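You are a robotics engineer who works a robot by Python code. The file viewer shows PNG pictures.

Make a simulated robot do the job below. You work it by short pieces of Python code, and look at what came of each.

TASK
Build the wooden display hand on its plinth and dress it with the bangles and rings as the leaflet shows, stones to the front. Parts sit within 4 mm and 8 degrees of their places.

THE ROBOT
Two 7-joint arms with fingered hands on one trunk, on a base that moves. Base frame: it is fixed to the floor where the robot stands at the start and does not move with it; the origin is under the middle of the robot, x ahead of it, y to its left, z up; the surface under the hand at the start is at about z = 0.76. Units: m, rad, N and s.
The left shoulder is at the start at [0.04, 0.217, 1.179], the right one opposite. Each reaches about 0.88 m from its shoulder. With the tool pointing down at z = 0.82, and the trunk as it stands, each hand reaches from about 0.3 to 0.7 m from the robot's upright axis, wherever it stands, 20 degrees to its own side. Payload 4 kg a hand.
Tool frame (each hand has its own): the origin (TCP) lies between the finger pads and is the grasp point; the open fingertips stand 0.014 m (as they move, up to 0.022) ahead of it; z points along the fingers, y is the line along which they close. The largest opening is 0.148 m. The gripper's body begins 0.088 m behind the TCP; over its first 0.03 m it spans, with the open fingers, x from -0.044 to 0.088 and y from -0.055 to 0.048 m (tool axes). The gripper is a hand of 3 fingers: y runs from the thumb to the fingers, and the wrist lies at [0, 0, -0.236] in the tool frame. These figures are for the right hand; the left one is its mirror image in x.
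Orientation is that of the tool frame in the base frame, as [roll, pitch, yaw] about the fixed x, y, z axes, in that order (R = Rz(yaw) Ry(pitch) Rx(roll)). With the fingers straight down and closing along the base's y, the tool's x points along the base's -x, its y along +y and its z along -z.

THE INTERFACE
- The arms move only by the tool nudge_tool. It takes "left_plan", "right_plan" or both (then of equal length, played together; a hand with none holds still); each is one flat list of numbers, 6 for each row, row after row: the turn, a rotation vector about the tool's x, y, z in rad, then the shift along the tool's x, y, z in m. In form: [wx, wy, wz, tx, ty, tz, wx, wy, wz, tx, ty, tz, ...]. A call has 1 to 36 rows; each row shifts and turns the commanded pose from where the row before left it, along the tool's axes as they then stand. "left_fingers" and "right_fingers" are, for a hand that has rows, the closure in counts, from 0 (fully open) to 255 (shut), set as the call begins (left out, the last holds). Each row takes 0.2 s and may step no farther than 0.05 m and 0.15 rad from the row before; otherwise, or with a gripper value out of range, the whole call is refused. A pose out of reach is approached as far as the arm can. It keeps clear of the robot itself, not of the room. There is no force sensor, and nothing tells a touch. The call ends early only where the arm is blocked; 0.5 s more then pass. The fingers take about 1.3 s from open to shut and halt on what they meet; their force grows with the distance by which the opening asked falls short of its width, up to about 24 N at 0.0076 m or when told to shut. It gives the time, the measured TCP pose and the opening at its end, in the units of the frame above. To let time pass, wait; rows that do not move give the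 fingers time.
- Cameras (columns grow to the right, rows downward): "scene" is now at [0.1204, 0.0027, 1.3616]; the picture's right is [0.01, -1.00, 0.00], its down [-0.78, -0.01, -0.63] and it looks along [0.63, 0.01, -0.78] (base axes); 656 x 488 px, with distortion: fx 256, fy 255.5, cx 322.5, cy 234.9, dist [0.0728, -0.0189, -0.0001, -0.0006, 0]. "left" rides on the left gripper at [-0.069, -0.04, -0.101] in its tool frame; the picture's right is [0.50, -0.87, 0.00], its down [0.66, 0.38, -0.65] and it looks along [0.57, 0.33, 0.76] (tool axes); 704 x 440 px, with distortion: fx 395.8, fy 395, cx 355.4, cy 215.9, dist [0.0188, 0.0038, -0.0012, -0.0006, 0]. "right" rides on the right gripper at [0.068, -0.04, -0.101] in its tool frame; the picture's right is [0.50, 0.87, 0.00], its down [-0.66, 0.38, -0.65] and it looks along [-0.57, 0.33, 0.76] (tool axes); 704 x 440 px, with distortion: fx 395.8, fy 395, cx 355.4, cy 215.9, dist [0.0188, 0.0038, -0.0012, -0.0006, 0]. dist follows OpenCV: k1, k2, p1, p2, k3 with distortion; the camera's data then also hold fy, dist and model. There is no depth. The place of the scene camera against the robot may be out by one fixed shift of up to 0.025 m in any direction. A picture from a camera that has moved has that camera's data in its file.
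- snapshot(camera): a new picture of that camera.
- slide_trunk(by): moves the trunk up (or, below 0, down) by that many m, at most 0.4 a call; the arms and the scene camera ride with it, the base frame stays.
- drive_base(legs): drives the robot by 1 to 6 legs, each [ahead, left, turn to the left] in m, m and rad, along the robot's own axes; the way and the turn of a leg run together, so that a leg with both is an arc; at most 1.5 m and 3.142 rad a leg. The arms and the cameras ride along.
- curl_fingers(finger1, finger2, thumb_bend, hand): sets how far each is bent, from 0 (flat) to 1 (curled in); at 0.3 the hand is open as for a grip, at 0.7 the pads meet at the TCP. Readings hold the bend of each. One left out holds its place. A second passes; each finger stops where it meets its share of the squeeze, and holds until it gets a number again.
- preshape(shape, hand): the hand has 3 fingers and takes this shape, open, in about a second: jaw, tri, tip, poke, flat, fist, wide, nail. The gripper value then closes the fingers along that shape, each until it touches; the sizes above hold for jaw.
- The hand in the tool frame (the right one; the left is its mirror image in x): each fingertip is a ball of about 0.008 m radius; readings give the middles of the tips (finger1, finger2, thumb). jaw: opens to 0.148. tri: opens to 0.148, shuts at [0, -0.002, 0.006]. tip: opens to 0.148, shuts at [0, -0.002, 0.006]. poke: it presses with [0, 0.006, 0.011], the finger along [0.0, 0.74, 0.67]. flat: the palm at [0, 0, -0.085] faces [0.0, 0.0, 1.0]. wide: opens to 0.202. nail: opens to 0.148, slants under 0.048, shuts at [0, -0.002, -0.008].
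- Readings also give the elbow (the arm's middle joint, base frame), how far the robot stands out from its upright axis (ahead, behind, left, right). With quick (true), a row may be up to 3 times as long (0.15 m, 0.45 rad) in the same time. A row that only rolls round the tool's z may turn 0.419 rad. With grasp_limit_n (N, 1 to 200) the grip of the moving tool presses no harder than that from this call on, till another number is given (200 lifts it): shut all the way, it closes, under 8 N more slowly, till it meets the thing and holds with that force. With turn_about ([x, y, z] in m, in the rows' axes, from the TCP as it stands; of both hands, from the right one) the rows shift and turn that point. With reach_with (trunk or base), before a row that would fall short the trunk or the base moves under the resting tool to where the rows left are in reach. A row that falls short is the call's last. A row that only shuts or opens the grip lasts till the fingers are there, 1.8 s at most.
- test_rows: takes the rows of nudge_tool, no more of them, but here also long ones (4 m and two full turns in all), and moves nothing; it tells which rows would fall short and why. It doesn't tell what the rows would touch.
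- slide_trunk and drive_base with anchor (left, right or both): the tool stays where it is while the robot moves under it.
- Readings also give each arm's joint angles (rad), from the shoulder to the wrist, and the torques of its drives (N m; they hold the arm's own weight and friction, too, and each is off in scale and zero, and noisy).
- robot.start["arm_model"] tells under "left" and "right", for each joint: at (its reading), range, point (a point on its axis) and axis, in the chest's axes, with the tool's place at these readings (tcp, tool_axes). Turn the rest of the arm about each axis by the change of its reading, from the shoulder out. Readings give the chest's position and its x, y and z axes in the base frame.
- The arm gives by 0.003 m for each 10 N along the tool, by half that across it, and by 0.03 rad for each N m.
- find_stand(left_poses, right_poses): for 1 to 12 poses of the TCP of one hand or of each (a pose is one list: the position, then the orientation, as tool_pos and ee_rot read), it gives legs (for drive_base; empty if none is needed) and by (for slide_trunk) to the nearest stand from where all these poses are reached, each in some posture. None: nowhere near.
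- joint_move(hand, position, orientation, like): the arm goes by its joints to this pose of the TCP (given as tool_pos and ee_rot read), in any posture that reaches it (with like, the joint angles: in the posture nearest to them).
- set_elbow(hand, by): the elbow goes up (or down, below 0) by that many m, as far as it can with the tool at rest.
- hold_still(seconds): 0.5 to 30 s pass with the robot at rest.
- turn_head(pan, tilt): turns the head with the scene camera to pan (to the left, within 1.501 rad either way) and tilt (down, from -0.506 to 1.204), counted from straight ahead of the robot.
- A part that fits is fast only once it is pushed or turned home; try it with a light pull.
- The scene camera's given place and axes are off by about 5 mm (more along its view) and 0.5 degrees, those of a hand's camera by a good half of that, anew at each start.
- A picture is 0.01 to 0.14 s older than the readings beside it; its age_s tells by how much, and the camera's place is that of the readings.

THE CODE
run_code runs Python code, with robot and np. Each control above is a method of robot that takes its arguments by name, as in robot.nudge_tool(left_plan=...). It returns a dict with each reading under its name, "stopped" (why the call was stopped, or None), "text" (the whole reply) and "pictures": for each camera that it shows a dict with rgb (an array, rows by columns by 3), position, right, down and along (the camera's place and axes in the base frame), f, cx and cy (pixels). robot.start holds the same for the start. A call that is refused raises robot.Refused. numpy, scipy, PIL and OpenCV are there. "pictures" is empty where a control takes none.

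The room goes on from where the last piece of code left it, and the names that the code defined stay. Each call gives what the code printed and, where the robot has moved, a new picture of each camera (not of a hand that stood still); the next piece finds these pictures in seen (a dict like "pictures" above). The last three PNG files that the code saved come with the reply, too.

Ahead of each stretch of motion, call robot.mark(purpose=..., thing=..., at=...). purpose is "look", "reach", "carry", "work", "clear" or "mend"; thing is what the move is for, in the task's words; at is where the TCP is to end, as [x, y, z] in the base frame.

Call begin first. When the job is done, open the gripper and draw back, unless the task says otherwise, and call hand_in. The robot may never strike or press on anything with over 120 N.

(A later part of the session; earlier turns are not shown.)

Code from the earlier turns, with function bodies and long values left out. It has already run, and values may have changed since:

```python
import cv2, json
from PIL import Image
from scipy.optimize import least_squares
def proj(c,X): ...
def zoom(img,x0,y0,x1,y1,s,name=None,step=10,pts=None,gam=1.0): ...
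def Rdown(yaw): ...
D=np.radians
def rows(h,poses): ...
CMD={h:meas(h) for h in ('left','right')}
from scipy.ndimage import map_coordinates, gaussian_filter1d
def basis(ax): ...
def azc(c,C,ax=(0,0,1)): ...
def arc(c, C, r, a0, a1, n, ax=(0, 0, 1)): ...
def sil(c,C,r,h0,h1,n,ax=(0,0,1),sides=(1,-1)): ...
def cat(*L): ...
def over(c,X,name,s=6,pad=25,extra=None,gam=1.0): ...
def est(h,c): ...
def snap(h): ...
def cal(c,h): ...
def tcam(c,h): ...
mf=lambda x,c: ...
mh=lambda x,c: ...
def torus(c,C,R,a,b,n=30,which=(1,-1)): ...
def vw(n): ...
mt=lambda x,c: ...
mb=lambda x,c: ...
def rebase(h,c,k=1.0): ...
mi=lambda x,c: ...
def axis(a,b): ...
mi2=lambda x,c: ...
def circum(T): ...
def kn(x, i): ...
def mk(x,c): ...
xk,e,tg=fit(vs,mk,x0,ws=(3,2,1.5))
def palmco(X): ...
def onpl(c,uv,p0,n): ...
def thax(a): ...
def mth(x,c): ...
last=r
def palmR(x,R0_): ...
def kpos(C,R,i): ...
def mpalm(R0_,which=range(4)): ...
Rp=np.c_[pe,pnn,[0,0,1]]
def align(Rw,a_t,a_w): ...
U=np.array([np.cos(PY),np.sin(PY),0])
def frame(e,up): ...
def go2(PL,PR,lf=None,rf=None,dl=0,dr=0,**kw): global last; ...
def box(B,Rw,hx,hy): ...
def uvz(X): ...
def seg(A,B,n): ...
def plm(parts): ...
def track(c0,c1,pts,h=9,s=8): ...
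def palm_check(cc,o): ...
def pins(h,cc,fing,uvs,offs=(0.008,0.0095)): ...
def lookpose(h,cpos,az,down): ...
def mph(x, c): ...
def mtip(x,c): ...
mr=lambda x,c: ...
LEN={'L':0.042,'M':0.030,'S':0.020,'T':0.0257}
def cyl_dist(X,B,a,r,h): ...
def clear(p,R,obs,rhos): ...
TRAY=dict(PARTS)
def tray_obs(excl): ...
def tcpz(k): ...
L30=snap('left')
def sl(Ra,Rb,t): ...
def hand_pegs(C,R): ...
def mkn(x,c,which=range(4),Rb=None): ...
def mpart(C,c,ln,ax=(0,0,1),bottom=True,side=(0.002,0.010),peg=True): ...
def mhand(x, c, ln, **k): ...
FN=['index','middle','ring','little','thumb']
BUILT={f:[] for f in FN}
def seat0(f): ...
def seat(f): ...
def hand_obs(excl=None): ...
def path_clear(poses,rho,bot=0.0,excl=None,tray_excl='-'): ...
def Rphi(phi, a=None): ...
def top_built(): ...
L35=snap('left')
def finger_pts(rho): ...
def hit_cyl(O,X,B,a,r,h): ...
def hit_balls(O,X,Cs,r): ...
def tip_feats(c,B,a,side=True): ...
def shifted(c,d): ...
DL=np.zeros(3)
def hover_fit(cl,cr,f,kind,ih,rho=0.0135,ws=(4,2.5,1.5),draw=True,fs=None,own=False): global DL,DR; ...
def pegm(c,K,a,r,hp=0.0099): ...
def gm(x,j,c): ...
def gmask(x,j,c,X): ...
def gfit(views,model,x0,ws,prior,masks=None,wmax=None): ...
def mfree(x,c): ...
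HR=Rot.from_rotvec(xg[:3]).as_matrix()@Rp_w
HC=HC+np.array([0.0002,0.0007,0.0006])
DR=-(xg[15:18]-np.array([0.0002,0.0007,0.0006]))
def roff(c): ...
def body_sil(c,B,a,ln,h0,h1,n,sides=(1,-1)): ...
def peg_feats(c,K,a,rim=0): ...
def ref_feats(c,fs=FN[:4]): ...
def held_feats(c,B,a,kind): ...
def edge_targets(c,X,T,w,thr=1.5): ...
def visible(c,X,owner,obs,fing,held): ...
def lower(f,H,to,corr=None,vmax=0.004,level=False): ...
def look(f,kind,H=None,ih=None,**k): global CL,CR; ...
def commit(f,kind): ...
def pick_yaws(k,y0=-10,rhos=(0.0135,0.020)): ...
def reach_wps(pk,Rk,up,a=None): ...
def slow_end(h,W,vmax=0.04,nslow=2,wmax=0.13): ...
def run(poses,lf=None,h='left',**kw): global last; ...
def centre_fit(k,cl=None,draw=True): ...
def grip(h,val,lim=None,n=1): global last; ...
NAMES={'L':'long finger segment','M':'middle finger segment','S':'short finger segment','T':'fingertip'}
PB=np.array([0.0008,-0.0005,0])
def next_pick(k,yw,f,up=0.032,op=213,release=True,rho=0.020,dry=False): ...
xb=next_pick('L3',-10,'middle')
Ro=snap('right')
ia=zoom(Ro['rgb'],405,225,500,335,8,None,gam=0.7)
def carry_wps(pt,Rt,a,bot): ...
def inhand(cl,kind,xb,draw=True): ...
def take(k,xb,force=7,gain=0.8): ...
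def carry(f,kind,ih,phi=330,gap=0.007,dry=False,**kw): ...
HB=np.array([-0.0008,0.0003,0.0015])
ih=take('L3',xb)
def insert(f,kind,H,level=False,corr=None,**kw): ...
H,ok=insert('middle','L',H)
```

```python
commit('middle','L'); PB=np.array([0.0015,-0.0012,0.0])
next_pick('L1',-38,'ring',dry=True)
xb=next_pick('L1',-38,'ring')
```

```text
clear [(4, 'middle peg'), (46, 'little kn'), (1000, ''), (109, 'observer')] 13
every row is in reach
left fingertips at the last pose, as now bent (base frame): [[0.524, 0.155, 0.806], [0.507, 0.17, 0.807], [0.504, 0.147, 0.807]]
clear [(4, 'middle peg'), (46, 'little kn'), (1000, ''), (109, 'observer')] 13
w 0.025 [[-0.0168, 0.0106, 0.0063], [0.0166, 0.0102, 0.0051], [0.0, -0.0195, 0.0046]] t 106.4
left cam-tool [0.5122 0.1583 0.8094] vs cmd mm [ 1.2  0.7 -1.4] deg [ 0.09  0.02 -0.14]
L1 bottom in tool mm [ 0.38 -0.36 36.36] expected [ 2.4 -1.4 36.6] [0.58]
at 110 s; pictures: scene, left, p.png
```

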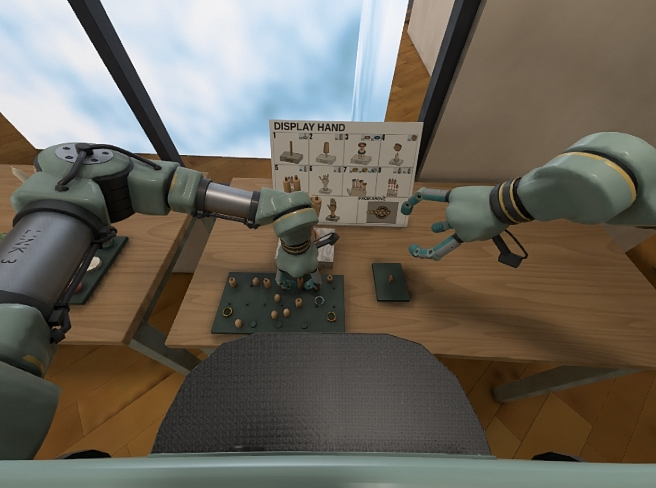

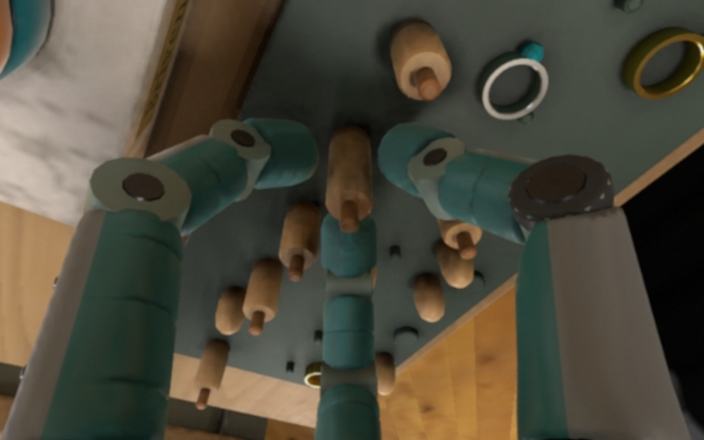

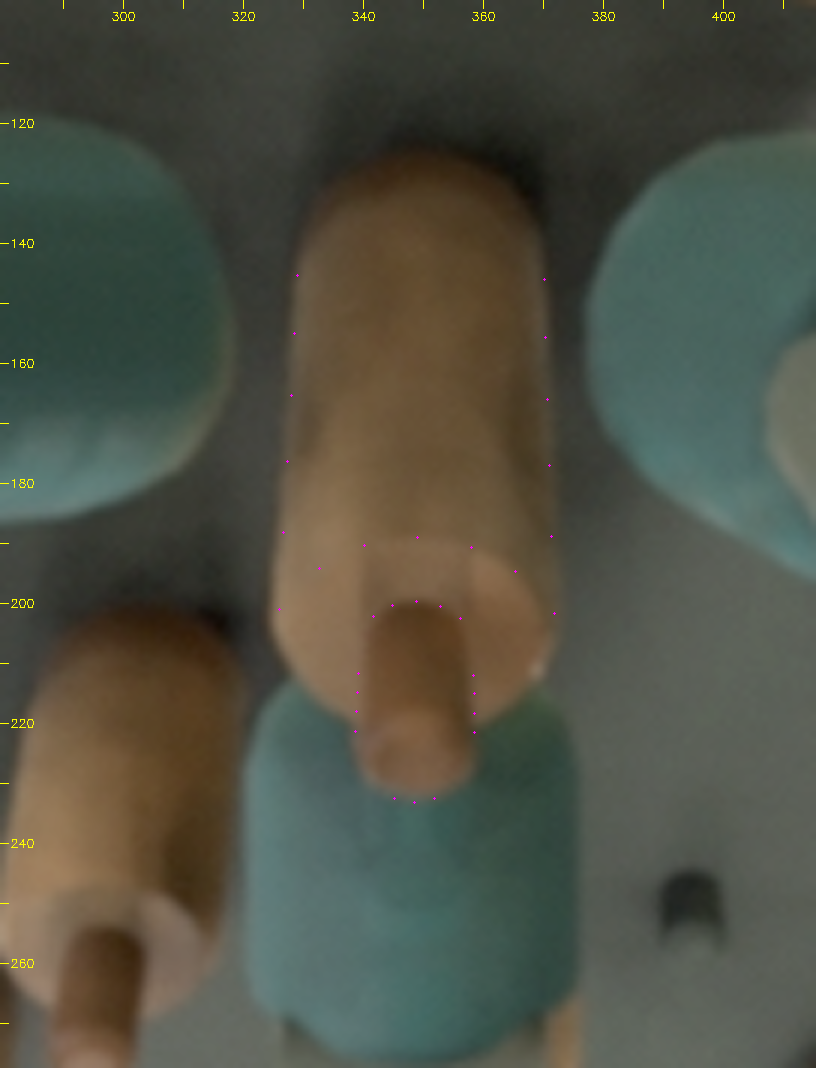

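```python
ih=take('L1',xb+[0,0,0.0007])
H=carry('ring','L',ih)
```

```text
w 0.0128 [[-0.0107, 0.0073, 0.0061], [0.0122, 0.006, 0.0052], [-0.0007, -0.0137, 0.0056]] t 110.8
in hand bottom [ 1.69  0.15 37.08] tilt [-2.5 -1. ] [0.34]
clear [(1, 'middle'), (44, 'little kn'), (6, 'middle'), (109, 'observer')] 13
left cam-tool [0.6374 0.126  1.031 ] vs cmd mm [1.4 0.1 0.5] deg [ 0.04 -0.   -0.06]
ring bottom-seat u,v,axial mm [ 1.44  0.13 18.18] tilt [-0.9 -0.9] | dl [-1.1 -0.2  1.8] dr [-0.5  1.4  0.6] in hand [ 1.3  0.4 36.7] res [(48, 0.32), (33, 0.35), (35, 0.47), (35, 0.18)]
at 114 s; pictures: scene, left, p.png, h.png
```

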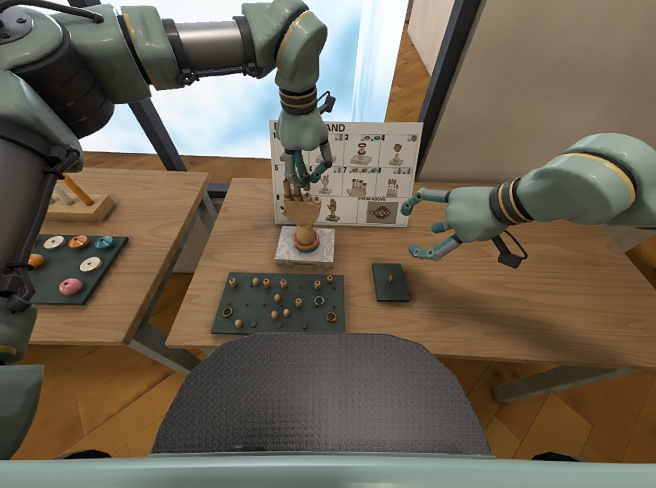

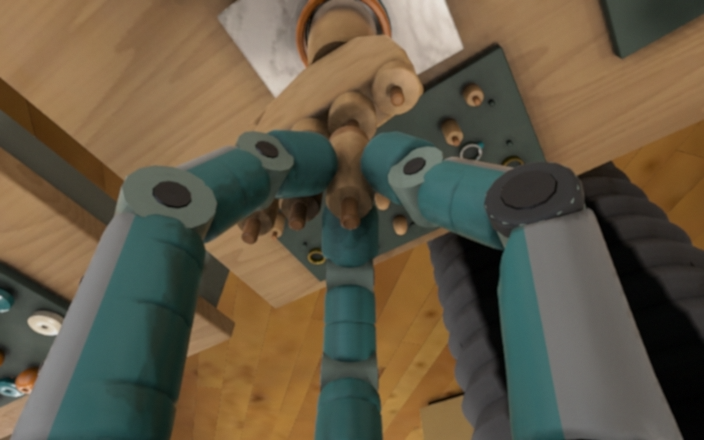

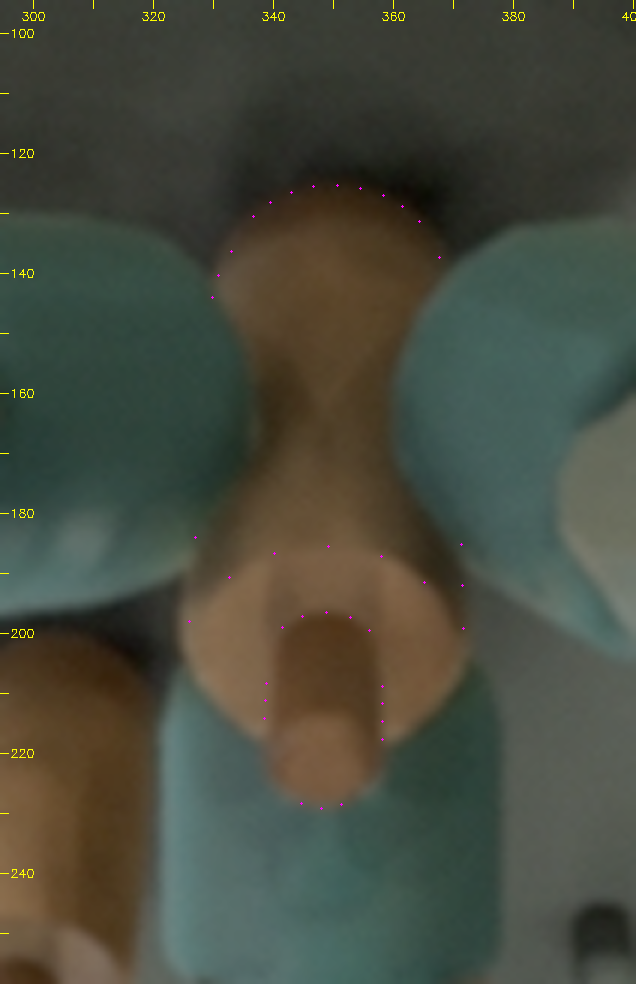

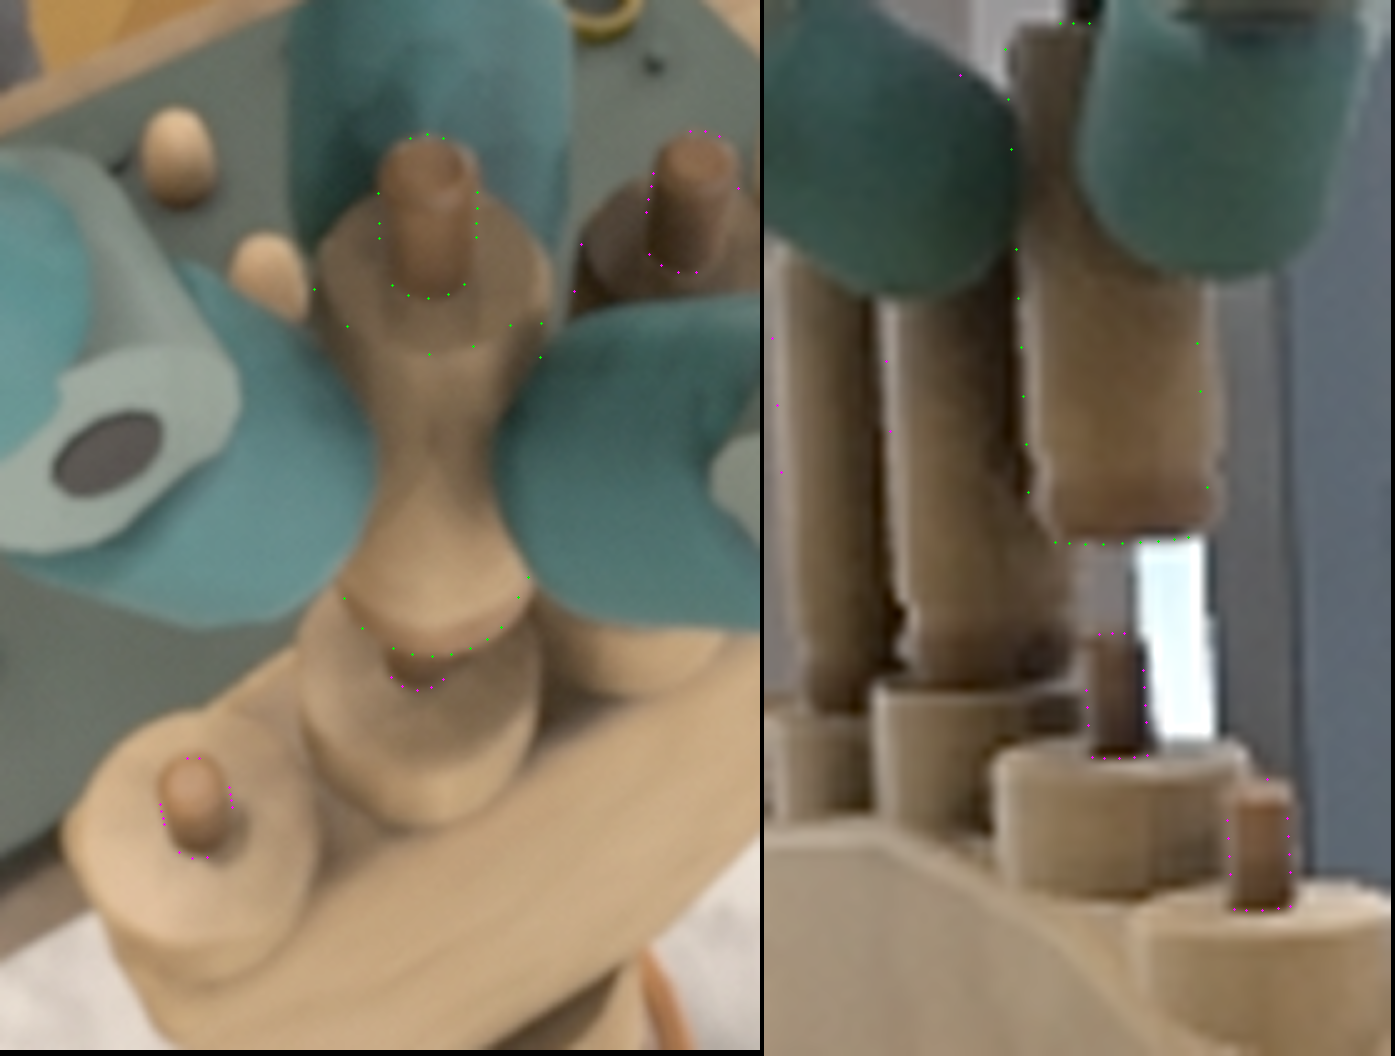

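```python
H,ok=insert('ring','L',H,corr=(1.6,0.05)); print(ok)
```

```text
left cam-tool [0.6347 0.1266 1.0195] vs cmd mm [0.2 0.5 1.4] deg [ 0.1   0.04 -0.12]
ring bottom-seat u,v,axial mm [-0.34  0.67  5.81] tilt [-1.1 -1.7] | dl [-0.3 -0.6  1.3] dr [-1.1  0.9  0.8] in hand [ 1.2  1.1 37. ] res [(52, 0.4), (33, 0.37), (38, 0.64), (35, 0.22)]
left cam-tool [0.6364 0.1258 1.0121] vs cmd mm [1.8 0.2 0.6] deg [ 0.09 -0.   -0.09]
ring bottom-seat u,v,axial mm [-0.55  0.57 -2.47] tilt [-0.3 -1.2] | dl [-1.7  0.5  0.1] dr [-2.6  0.9  0.8] in hand [ 1.7  0.5 36.8] res [(47, 0.45), (32, 0.29), (39, 0.17), (26, 0.54)]
True
at 117 s; pictures: scene, left, h.png
```

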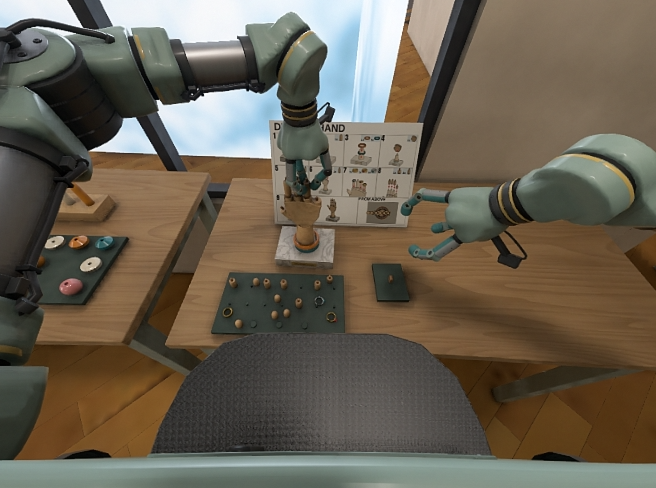

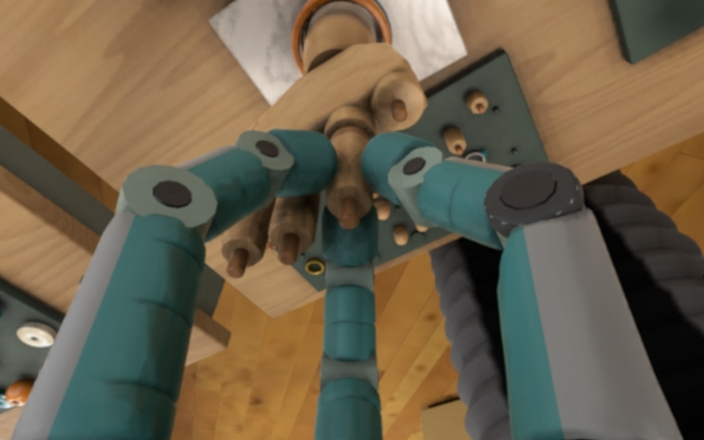

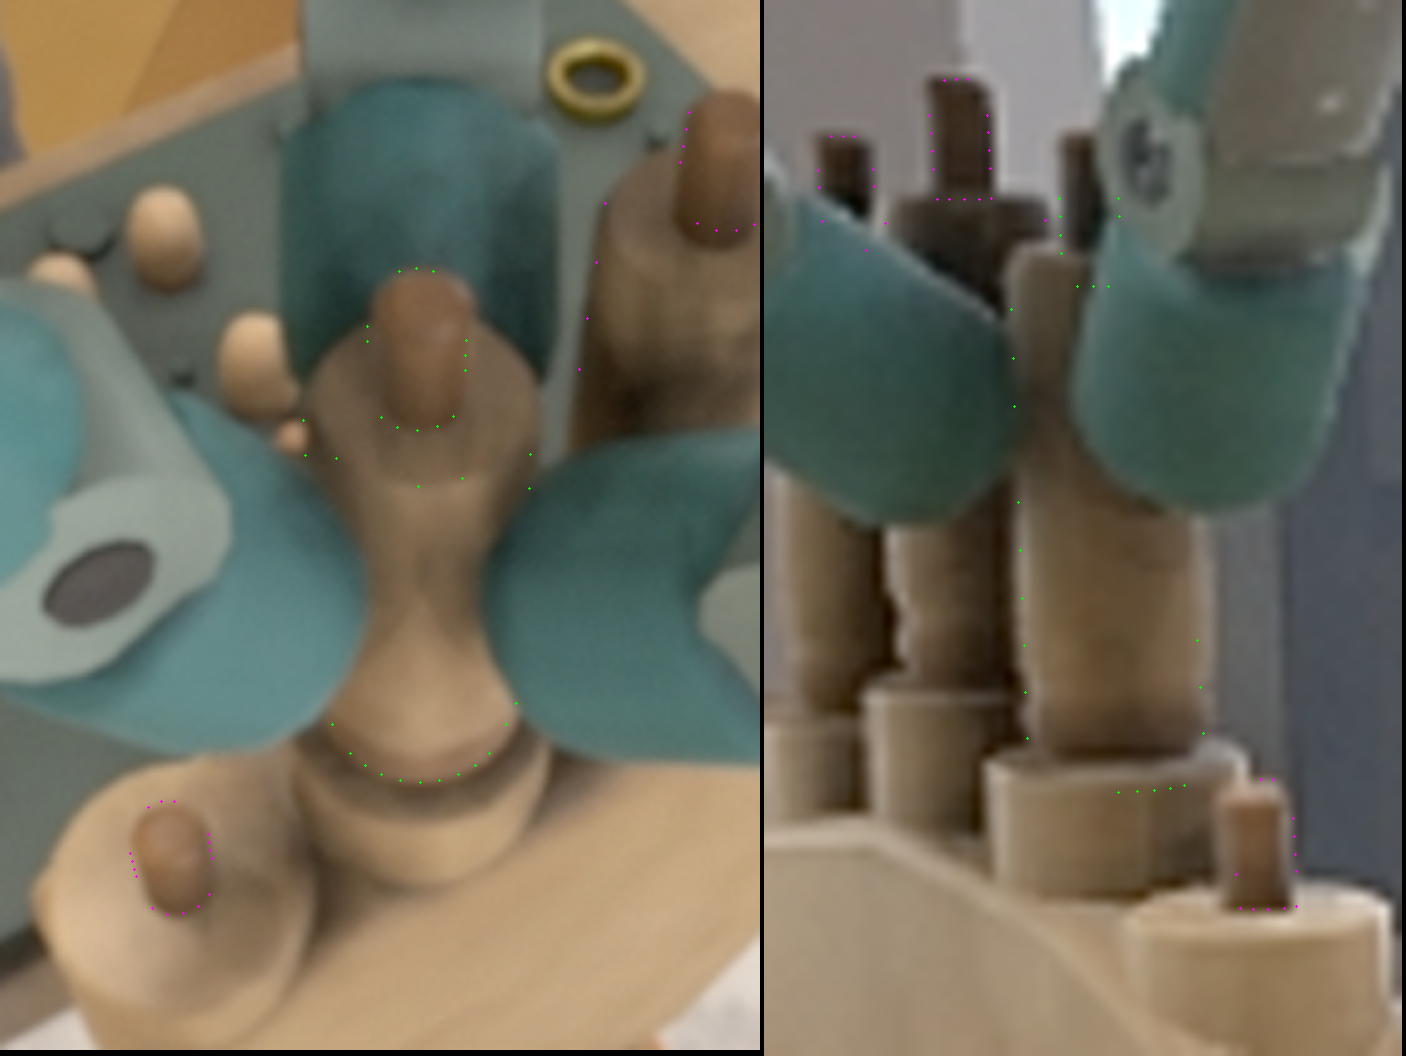

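```python
PC0=np.array([xk[0],xk[1],xk[5]])
V_=[(vw('R6'),PC0,Rp),(vw('R1'),PC0,Rp),(vw('R0'),PC0,Rp),(cal(L30,'left'),HC,HR),(shifted(cal(L35,'left'),np.array([0.0003,-0.0012,-0.0002])),HC,HR)]
def mthumb(x,j,c):
    C,R=V_[j][1:]; C=C+(x[4:7] if j==3 else 0); K=C+R@[x[0],0,x[1]]; a=R@np.array([-np.sin(x[2]),0,np.cos(x[2])])
    if j==0:
        az,_=azc(c,K,a); return cat(pegm(c,K,a,0.0029),arc(c,K,x[3],-100,-20,8,a),arc(c,K,x[3],-20,20,4,a),sil(c,K,x[3],-0.002,-0.02,6,a,(-1,1)))
    if j==4: return arc(c,K+a*0.009,0.003,100,260,8,a)
    return cat(arc(c,K+a*0.009,0.0029,100,260,8,a),arc(c,K,0.0029,-60,60,5,a),arc(c,K,x[3],0,340,18,a))
x0=np.r_[-0.0505,-0.0505,D(35),0.0106,-0.0015,-0.003,0]
xt_,e,tg=gfit([v[0] for v in V_],mthumb,x0,(3,2,1.5),lambda y:np.r_[y[4:7]/0.003]); print(xt_[:2]*1e3,np.degrees(xt_[2]),xt_[3:]*1e3,e)
ims=[over(V_[j][0],mthumb(xt_,j,V_[j][0])[0],None,s=11,pad=8,gam=0.7) for j in (0,1,3,4)]
Hh=max(i.shape[0] for i in ims); Image.fromarray(np.hstack([np.pad(i,((0,Hh-i.shape[0]),(0,4),(0,0))) for i in ims])).save('a.png')
for k in ('M1','M5'): print(k,[(a,float(b)) for a,b in pick_yaws(k)])
```

```text
[-50.2086 -51.4515] 33.39935472795159 [10.6226 -1.1762 -0.6139  2.0495] [0.52, 0.26, 0.34, 0.37, 0.42]
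M1 [(-70, 0.5), (-60, 4.5), (-50, 8.8), (-40, 12.4), (-30, 13.5), (-20, 9.3), (-10, 5.1), (0, 1.0), (10, -2.4), (20, -6.1), (30, -6.5), (40, -2.8), (50, 0.5)]
M5 [(-70, 6.9), (-60, 2.9), (-50, -0.7), (-40, -4.9), (-30, -7.0), (-20, -6.1), (-10, -2.4), (0, 1.4), (10, 5.3), (20, 9.4), (30, 9.8), (40, 8.9), (50, 6.9)]
at 117 s; pictures: a.png
```

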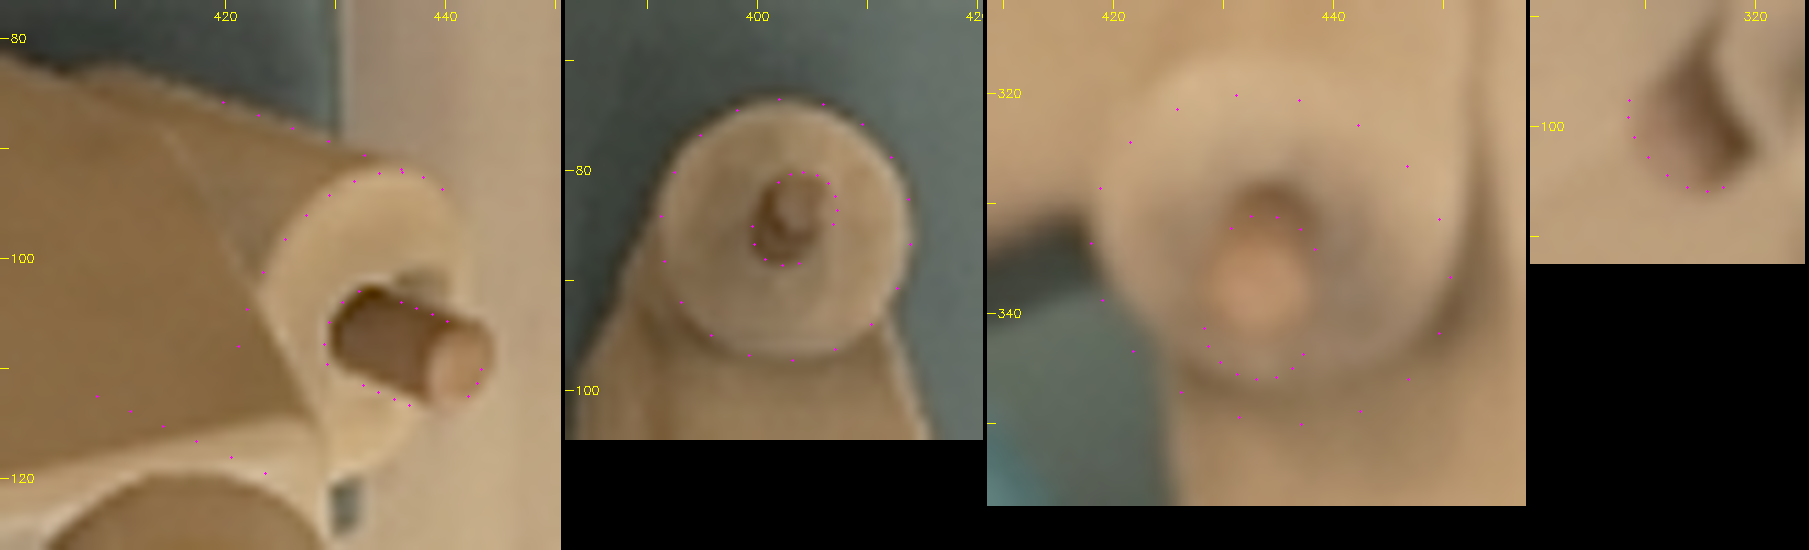

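```python
THB=np.array([-0.0501,0,-0.0513]); THA=D(34.5)
DL0=np.array([-0.0008,-0.0002,0.0014]); DR0=np.array([-0.0012,0.0012,0.0006])
def hover_fit(cl,cr,f,kind,ih,rho=0.0135,ws=(4,2.5,1.5,1.5),draw=True,fs=None,dl0=None,dr0=None,feats=None,heldocc=None,zs=0.002):
    global DL,DR
    p,R=est('left',cl); cams=[cal(cl,'left'),cal(cr,'right')]; obs=hand_obs(); fs=fs or FN[:4]
    e1,e2,_=basis(ih[1]); dl0=DL0 if dl0 is None else dl0; dr0=DR0 if dr0 is None else dr0
    feats=feats or (lambda c,B,a:held_feats(c,B,a,kind))
    def un(x):
        a=ih[1]+x[9]*e1+x[10]*e2; return x[0:3],x[3:6],p+x[0:3]+R@x[6:9],R@(a/np.linalg.norm(a))
    def foff(x,g):
        i=FN.index(g); a=seat(g)[1]; return x[11+2*i]*U+x[12+2*i]*np.cross(a,U)
    sg=np.repeat([0.0005 if BUILT[g] else (0.0004 if g=='thumb' else 0.0001) for g in FN],2)
    x=np.r_[dl0,dr0,ih[0],0,0,np.zeros(10)]; ln=LEN.get(kind,0.008)
    for w in ws:
        dl,dr,B,a=un(x); fing=finger_pts(rho)@R.T+p+dl; TG=[]
        for c0,d in zip(cams,(dl,dr)):
            c=shifted(c0,d); RF=ref_feats(c,fs)
            own=np.concatenate([[FN.index(o.split()[0])]*len(X) for o,X,T in RF])
            vis=np.concatenate([visible(c,X,o,obs,fing,(B-a*0.0005,a,heldocc or 0.0084,ln)) for o,X,T in RF])
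            X=np.vstack([q[1] for q in RF]);T=np.vstack([q[2] for q in RF]); OF=np.array([foff(x,g) for g in FN])
            t,n,ok=edge_targets(c,X+OF[own],T,w); ok&=vis
            Xh,Th=feats(c,B,a); th,nh,okh=edge_targets(c,Xh,Th,w); okh&=visible(c,Xh,'held',[o for o in obs if not (o[0].startswith(f) and kind!='R')],fing,None)
            TG.append((X[ok],t[ok],n[ok],th[okh],nh[okh],okh,own[ok]))
        def res(x,split=False):
            dl,dr,B,a=un(x);o=[]; OF=np.array([foff(x,g) for g in FN])
            for c0,d,(X,t,n,th,nh,okh,own) in zip(cams,(dl,dr),TG):
                c=shifted(c0,d); o.append(((proj(c,X+OF[own])-t)*n).sum(1) if len(X) else np.zeros(0)); o.append(((proj(c,feats(c,B,a)[0][okh])-th)*nh).sum(1) if okh.any() else np.zeros(0))
            if split: return o
            gz=x[6:9]+(ih[1]+x[9]*e1+x[10]*e2)*(ih[0][2]-0.0055)
            o+=[0.5*(dl-dl0)/0.0015,0.5*(dr-dr0)/0.0012,[0.5*(x[8]-ih[0][2])/zs],0.5*gz[:2]/0.0015,0.5*x[9:11]/0.06,0.5*x[11:]/sg]
            return np.concatenate(o)
        s=least_squares(res,x,loss='cauchy',f_scale=0.6,x_scale=1e-3); x=s.x
    dl,dr,B,a=un(x); K,ak=seat(f); K=K+foff(x,f); d=B-K; eu=U; ev=np.cross(ak,eu)
    rel=np.array([d@eu,d@ev,d@ak]); tl=np.degrees([a@eu,a@ev])
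    print(f,'bottom-seat u,v,axial mm',np.round(rel*1e3,2),'tilt',np.round(tl,1),'| dl',np.round(dl*1e3,1),'dr',np.round(dr*1e3,1),'in hand',np.round(x[6:9]*1e3,1),'res',[(len(o),round(float(np.median(np.abs(o))),2) if len(o) else 0) for o in res(x,True)],'offs',np.round(x[11:]*1e3,1))
    if draw:
        ims=[]; OF=np.array([foff(x,g) for g in FN])
        for c0,dd,tg_,sc,hw in zip(cams,(dl,dr),TG,(5,11),((95,85),(36,38))):
            c=shifted(c0,dd); ctr=proj(c,K+ak*(0.02 if sc==5 else 0.018))
            pts=[(proj(c,tg_[0]+OF[tg_[6]]),(255,0,255))] if len(tg_[0]) else []
            pts+=[(proj(c,feats(c,B,a)[0][tg_[5]]),(0,255,0))] if tg_[5].any() else []
            im=zoom(c['rgb'],ctr[0]-hw[0]*0.8,ctr[1]-hw[1],ctr[0]+hw[0]*0.8,ctr[1]+hw[1],sc,None,pts=pts,gam=0.7,step=1000)[::-1,::-1]; ims.append(im)
        Hh=max(i.shape[0] for i in ims); Image.fromarray(np.hstack([np.pad(i,((0,Hh-i.shape[0]),(0,4),(0,0))) for i in ims])).save('h.png')
    DL,DR=dl,dr
    return dict(B=B,a=a,rel=rel,ih=(x[6:9].copy(),R.T@a),dl=dl,dr=dr,p=p,R=R,offs=x[11:].reshape(5,2))
H=hover_fit(CL,CR,'ring','L',H['ih'])
commit('ring','L'); HB=np.array([0.0,0.0005,0.0015]); ZB=-0.0005
next_pick('M1',-22,'little',dry=True)
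xb=next_pick('M1',-22,'little',up=0.04)
```

```text
ring bottom-seat u,v,axial mm [ 0.02  0.11 -0.22] tilt [-0.  -1.3] | dl [-1.4  0.2  1.5] dr [-1.4  0.6  0.7] in hand [ 1.4  0.3 36. ] res [(53, 0.31), (32, 0.32), (38, 0.22), (34, 0.27)] offs [ 0.7 -0.6  0.8 -0.8 -0.   0.  -0.   0.   0.   0. ]
clear [(3, 'middle'), (47, 'little kn'), (1000, ''), (84, 'observer')] 14
every row is in reach
left fingertips at the last pose, as now bent (base frame): [[0.518, 0.115, 0.796], [0.497, 0.125, 0.796], [0.501, 0.102, 0.796]]
clear [(4, 'middle'), (47, 'little kn'), (1000, ''), (84, 'observer')] 14
w 0.025 [[-0.0177, 0.0094, 0.0056], [0.0172, 0.01, 0.005], [0.0003, -0.0191, 0.0046]] t 118.0
left cam-tool [0.507  0.1142 0.7997] vs cmd mm [ 1.9 -0.6 -0.1] deg [-0.14 -0.13  0.15]
M1 bottom in tool mm [ 1.6   0.89 26.28] expected [ 3.9  0.4 27.4] [0.53]
at 121 s; pictures: scene, left, h.png, p.png
```

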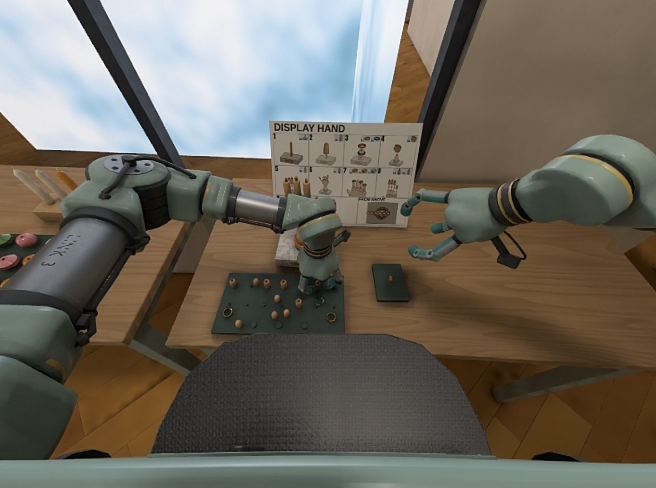

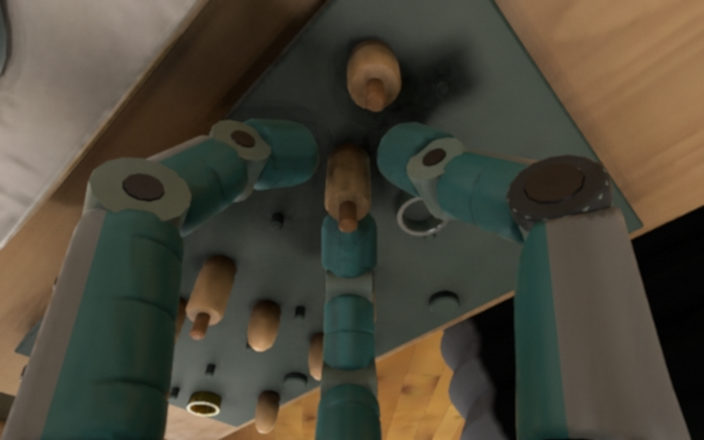

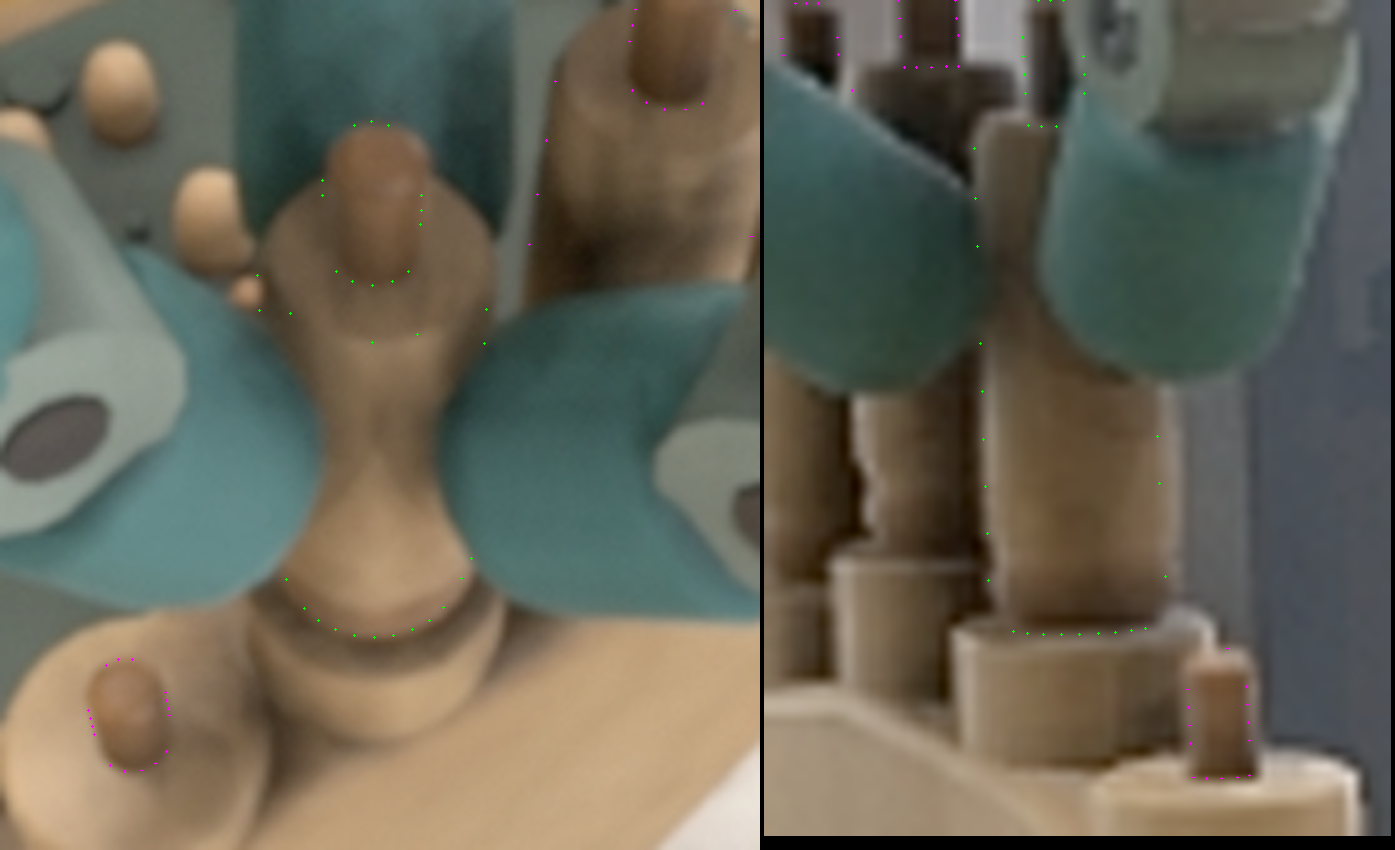

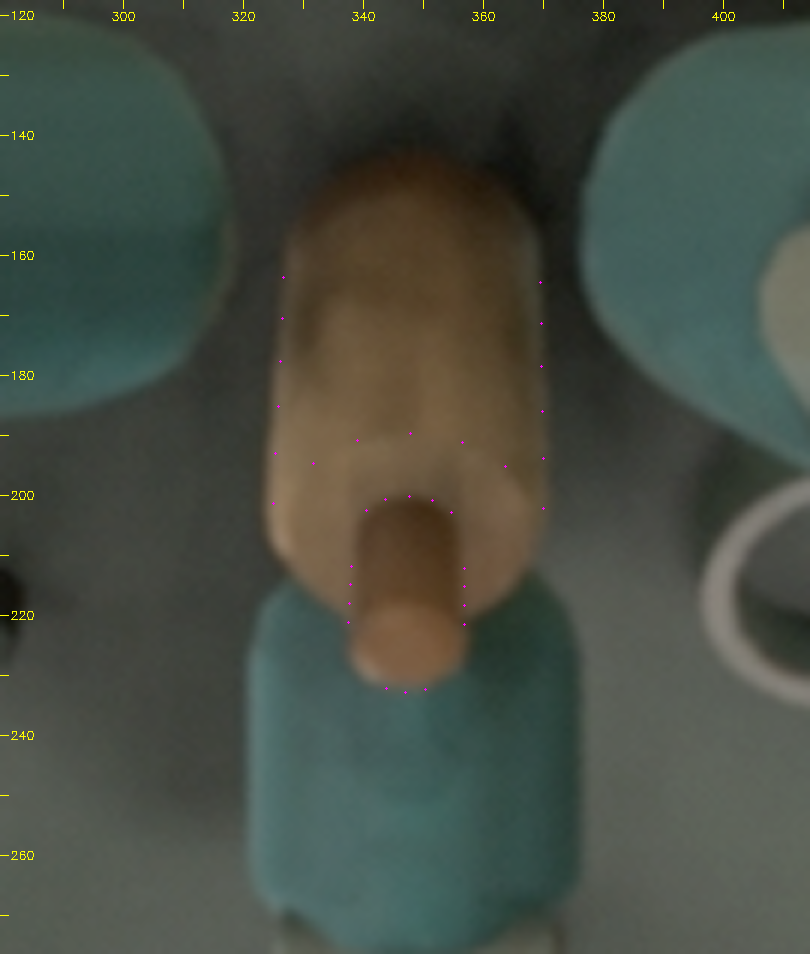

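```python
ih=take('M1',xb)
H=carry('little','M',ih)
```

```text
w 0.0135 [[-0.0113, 0.006, 0.0059], [0.0123, 0.0069, 0.0055], [-0.0002, -0.013, 0.0049]] t 122.9
in hand bottom [ 1.05  0.21 26.42] tilt [-3.  -1.3] [0.22]
clear [(3, 'ring'), (48, 'palm'), (5, 'ring'), (84, 'observer')] 14
left cam-tool [0.6317 0.103  1.0091] vs cmd mm [ 0.7 -0.8 -0.9] deg [ 0.08  0.05 -0.07]
little bottom-seat u,v,axial mm [-0.12 -1.23 16.2 ] tilt [-1.1  0. ] | dl [-1.3  0.3  1.4] dr [-0.2  1.2 -0. ] in hand [ 0.6  0.1 26.3] res [(43, 0.46), (33, 0.29), (48, 0.31), (32, 0.3)] offs [ 0.2  0.2  0.2 -0.1 -1.  -1.  -0.   0.   0.   0. ]
at 126 s; pictures: scene, left, p.png, h.png
```

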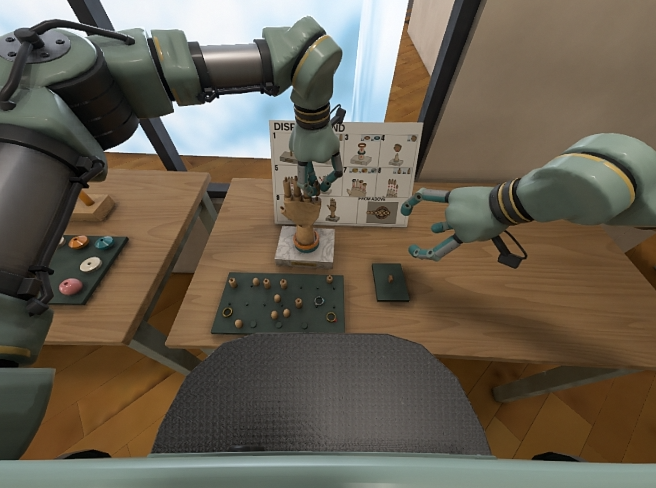

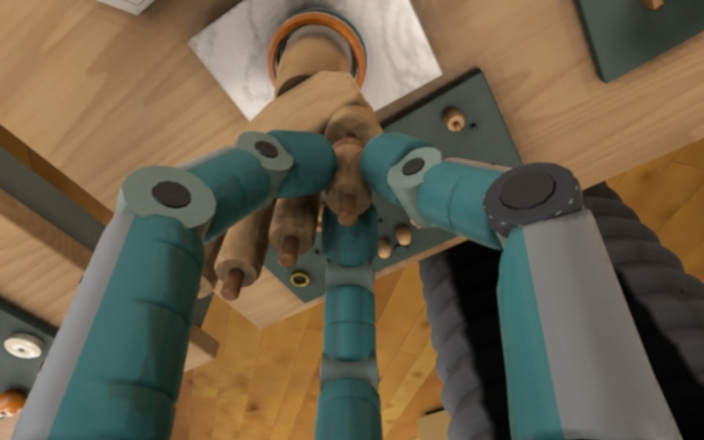

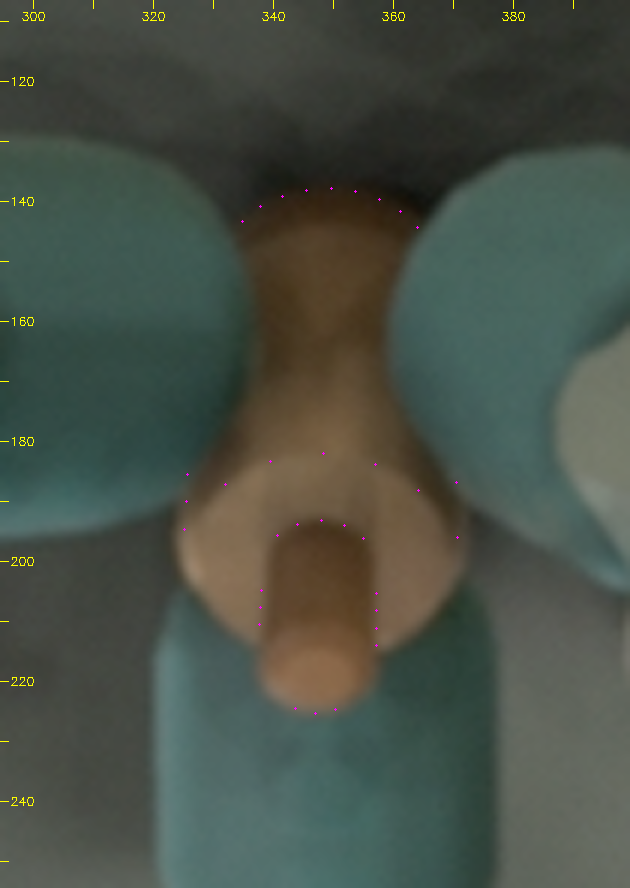

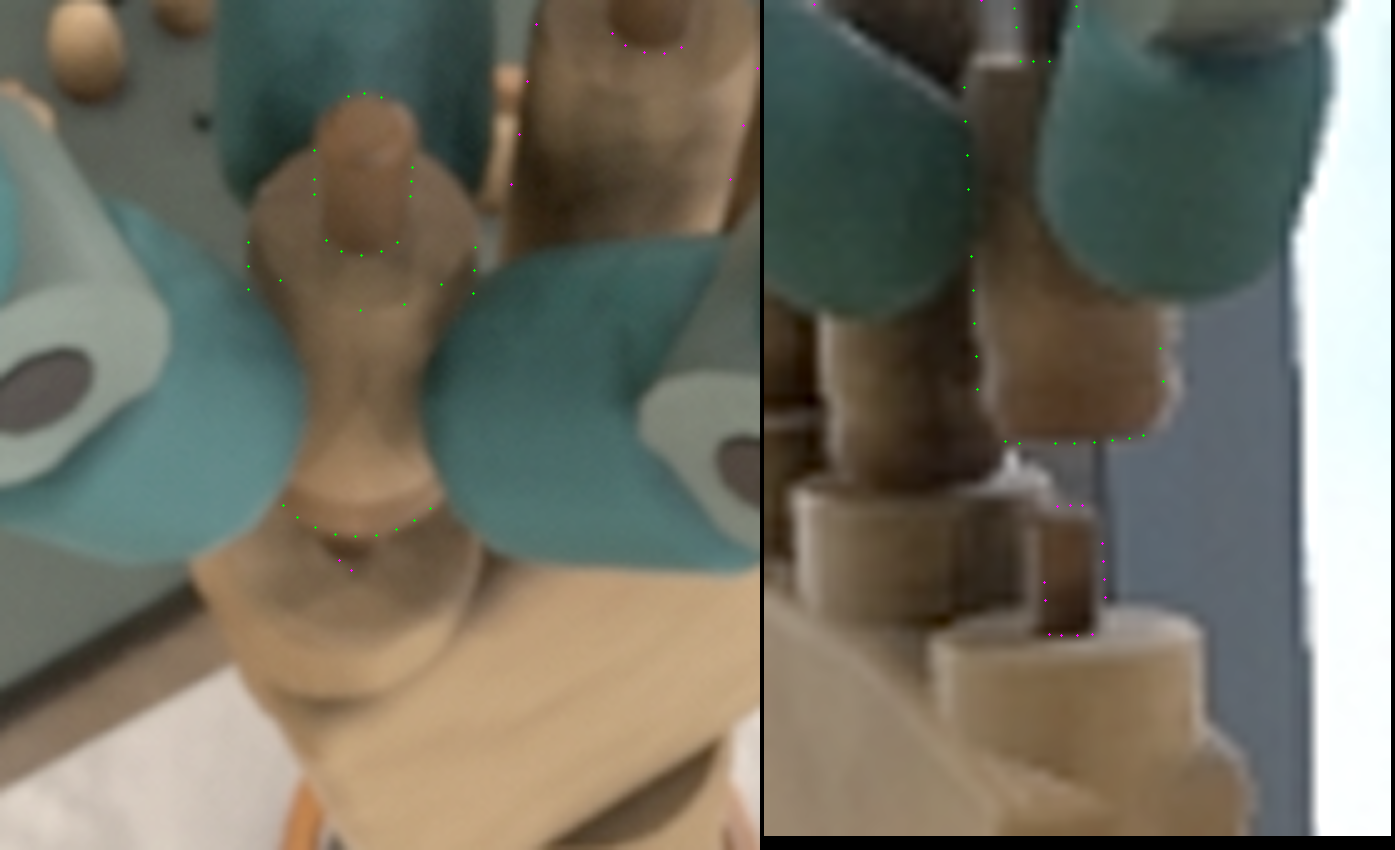

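```python
def rect(c,K,a,xs,hs):
    d=K-c['position']; e=np.cross(d,a); e/=np.linalg.norm(e)      # to the right as seen upright
    X=K+xs[None,:,None]*e+hs[:,None,None]*a
    uv=proj(c,X.reshape(-1,3)).reshape(len(hs),len(xs),2).astype(np.float32)
    return cv2.remap(c['rgb'].astype(np.float32),uv[...,0],uv[...,1],cv2.INTER_CUBIC),e
XS=np.arange(-0.016,0.01601,0.00005)
def symc(c,K,a,h0,h1,r0,r1,x0=0,rng=0.003):
    im,e=rect(c,K,a,XS,np.linspace(h0,h1,12)); pr=np.sqrt(np.maximum(im.mean(0),1))
    g=np.linalg.norm(gaussian_filter1d(pr,7,axis=0,order=1),axis=1); g=np.sqrt(g)
    cs=np.arange(x0-rng,x0+rng,0.00005); rs=np.arange(r0,r1,0.0001)
    sc=np.array([(np.interp(cc-rs,XS,g)*np.interp(cc+rs,XS,g)).sum() for cc in cs])
    return cs[sc.argmax()],e
def side_view(f,H,name='s.png',hi=0.034,lo=-0.012):
    c=shifted(cal(CR,'right'),H['dr']); K,a=seat(f); z=H['rel'][2]
    hs=np.arange(hi,lo,-0.00005); im,e=rect(c,K,a,XS,hs); im=np.ascontiguousarray((255*np.clip(im/255,0,1)**0.65).astype(np.uint8))
    xp_,_=symc(c,K,a,0.002,min(0.008,z-0.001),0.0017,0.0036)
    xs_,_=symc(c,K,a,-0.008,-0.003,*((0.0064,0.0084) if BUILT[f] else (0.0094,0.0113)))
    xb0=(H['B']-K)@e
    xh,_=symc(c,K,a,z+0.0015,z+0.006,0.0062,0.0085,xb0); xh-=(H['a']@e)*0.004
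    for x in range(-15,16):
        X=int((x*1e-3-XS[0])/0.00005); cv2.line(im,(X,0),(X,14 if x%5==0 else 7),(255,255,0),1); cv2.line(im,(X,im.shape[0]-1),(X,im.shape[0]-(14 if x%5==0 else 7)),(255,255,0),1)
    def tick(x,h,col): X=int((x-XS[0])/0.00005);Y=int((hi-h)/0.00005); cv2.line(im,(X,Y-8),(X,Y+8),col,1)
    for s_ in (-1,0,1): tick(xp_+s_*0.003,0.005,(255,0,255)); tick(xs_+s_*(0.0078 if BUILT[f] else 0.0106),-0.005,(255,0,255)); tick(xh+s_*0.0079,z+0.004,(0,255,0))
    Image.fromarray(im).save(name)
    ev=np.cross(a,U); e2=np.array([e@U,e@ev])
    print('side mm: peg',round(xp_*1e3,2),'seat',round(xs_*1e3,2),'held',round(xh*1e3,2),'-> offset',round((xh-xp_)*1e3,2),'/',round((xh-xs_)*1e3,2),'fit said',round(H['rel'][:2]@e2*1e3,2),'dir',np.round(e2,2))
    return xp_,xs_,xh,e2
def ref_feats(c,fs=FN[:4]):
    out=[]
    for f in fs:
        K,a=seat(f); b=BUILT[f]
        if not b or b[-1]['kind']!='T': out.append((f+' peg',)+peg_feats(c,K,a,0))
        else: out.append((f,)+tip_feats(c,b[-1]['B'],a))
        if b and b[-1]['kind']!='T':
            ln=LEN[b[-1]['kind']]; out.append((f,)+body_sil(c,b[-1]['B'],a,ln,max(0.006,ln-0.02),ln-0.002,4))
            if c.get('cam')!='right': out.append((f,)+arc(c,K,0.0071,-60,60,7,a))
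        if not b:
            out.append((f+' kn',)+sil(c,K,0.0106+roff(c)*0.5,-0.002,-0.007,4,a))
            if c.get('cam')!='right': out.append((f+' kn',)+arc(c,K-a*0.0003,0.0103,-70,70,9,a))
    return out
H=hover_fit(CL,CR,'little','M',H['ih'])
sv=side_view('little',H)
```

```text
little bottom-seat u,v,axial mm [ 1.34 -0.55 16.05] tilt [-1.  -0.1] | dl [0.  0.9 0.8] dr [ 0.5  0.9 -0. ] in hand [ 0.4 -0.  25.8] res [(80, 0.47), (31, 0.34), (53, 0.28), (31, 0.33)] offs [ 1.1 -0.   0.3 -0.8  0.3 -0.4 -0.   0.   0.   0. ]
side mm: peg -0.65 seat 0.05 held 1.31 -> offset 1.96 / 1.26 fit said 1.44 dir [ 0.86 -0.51]
at 126 s; pictures: h.png, s.png
```

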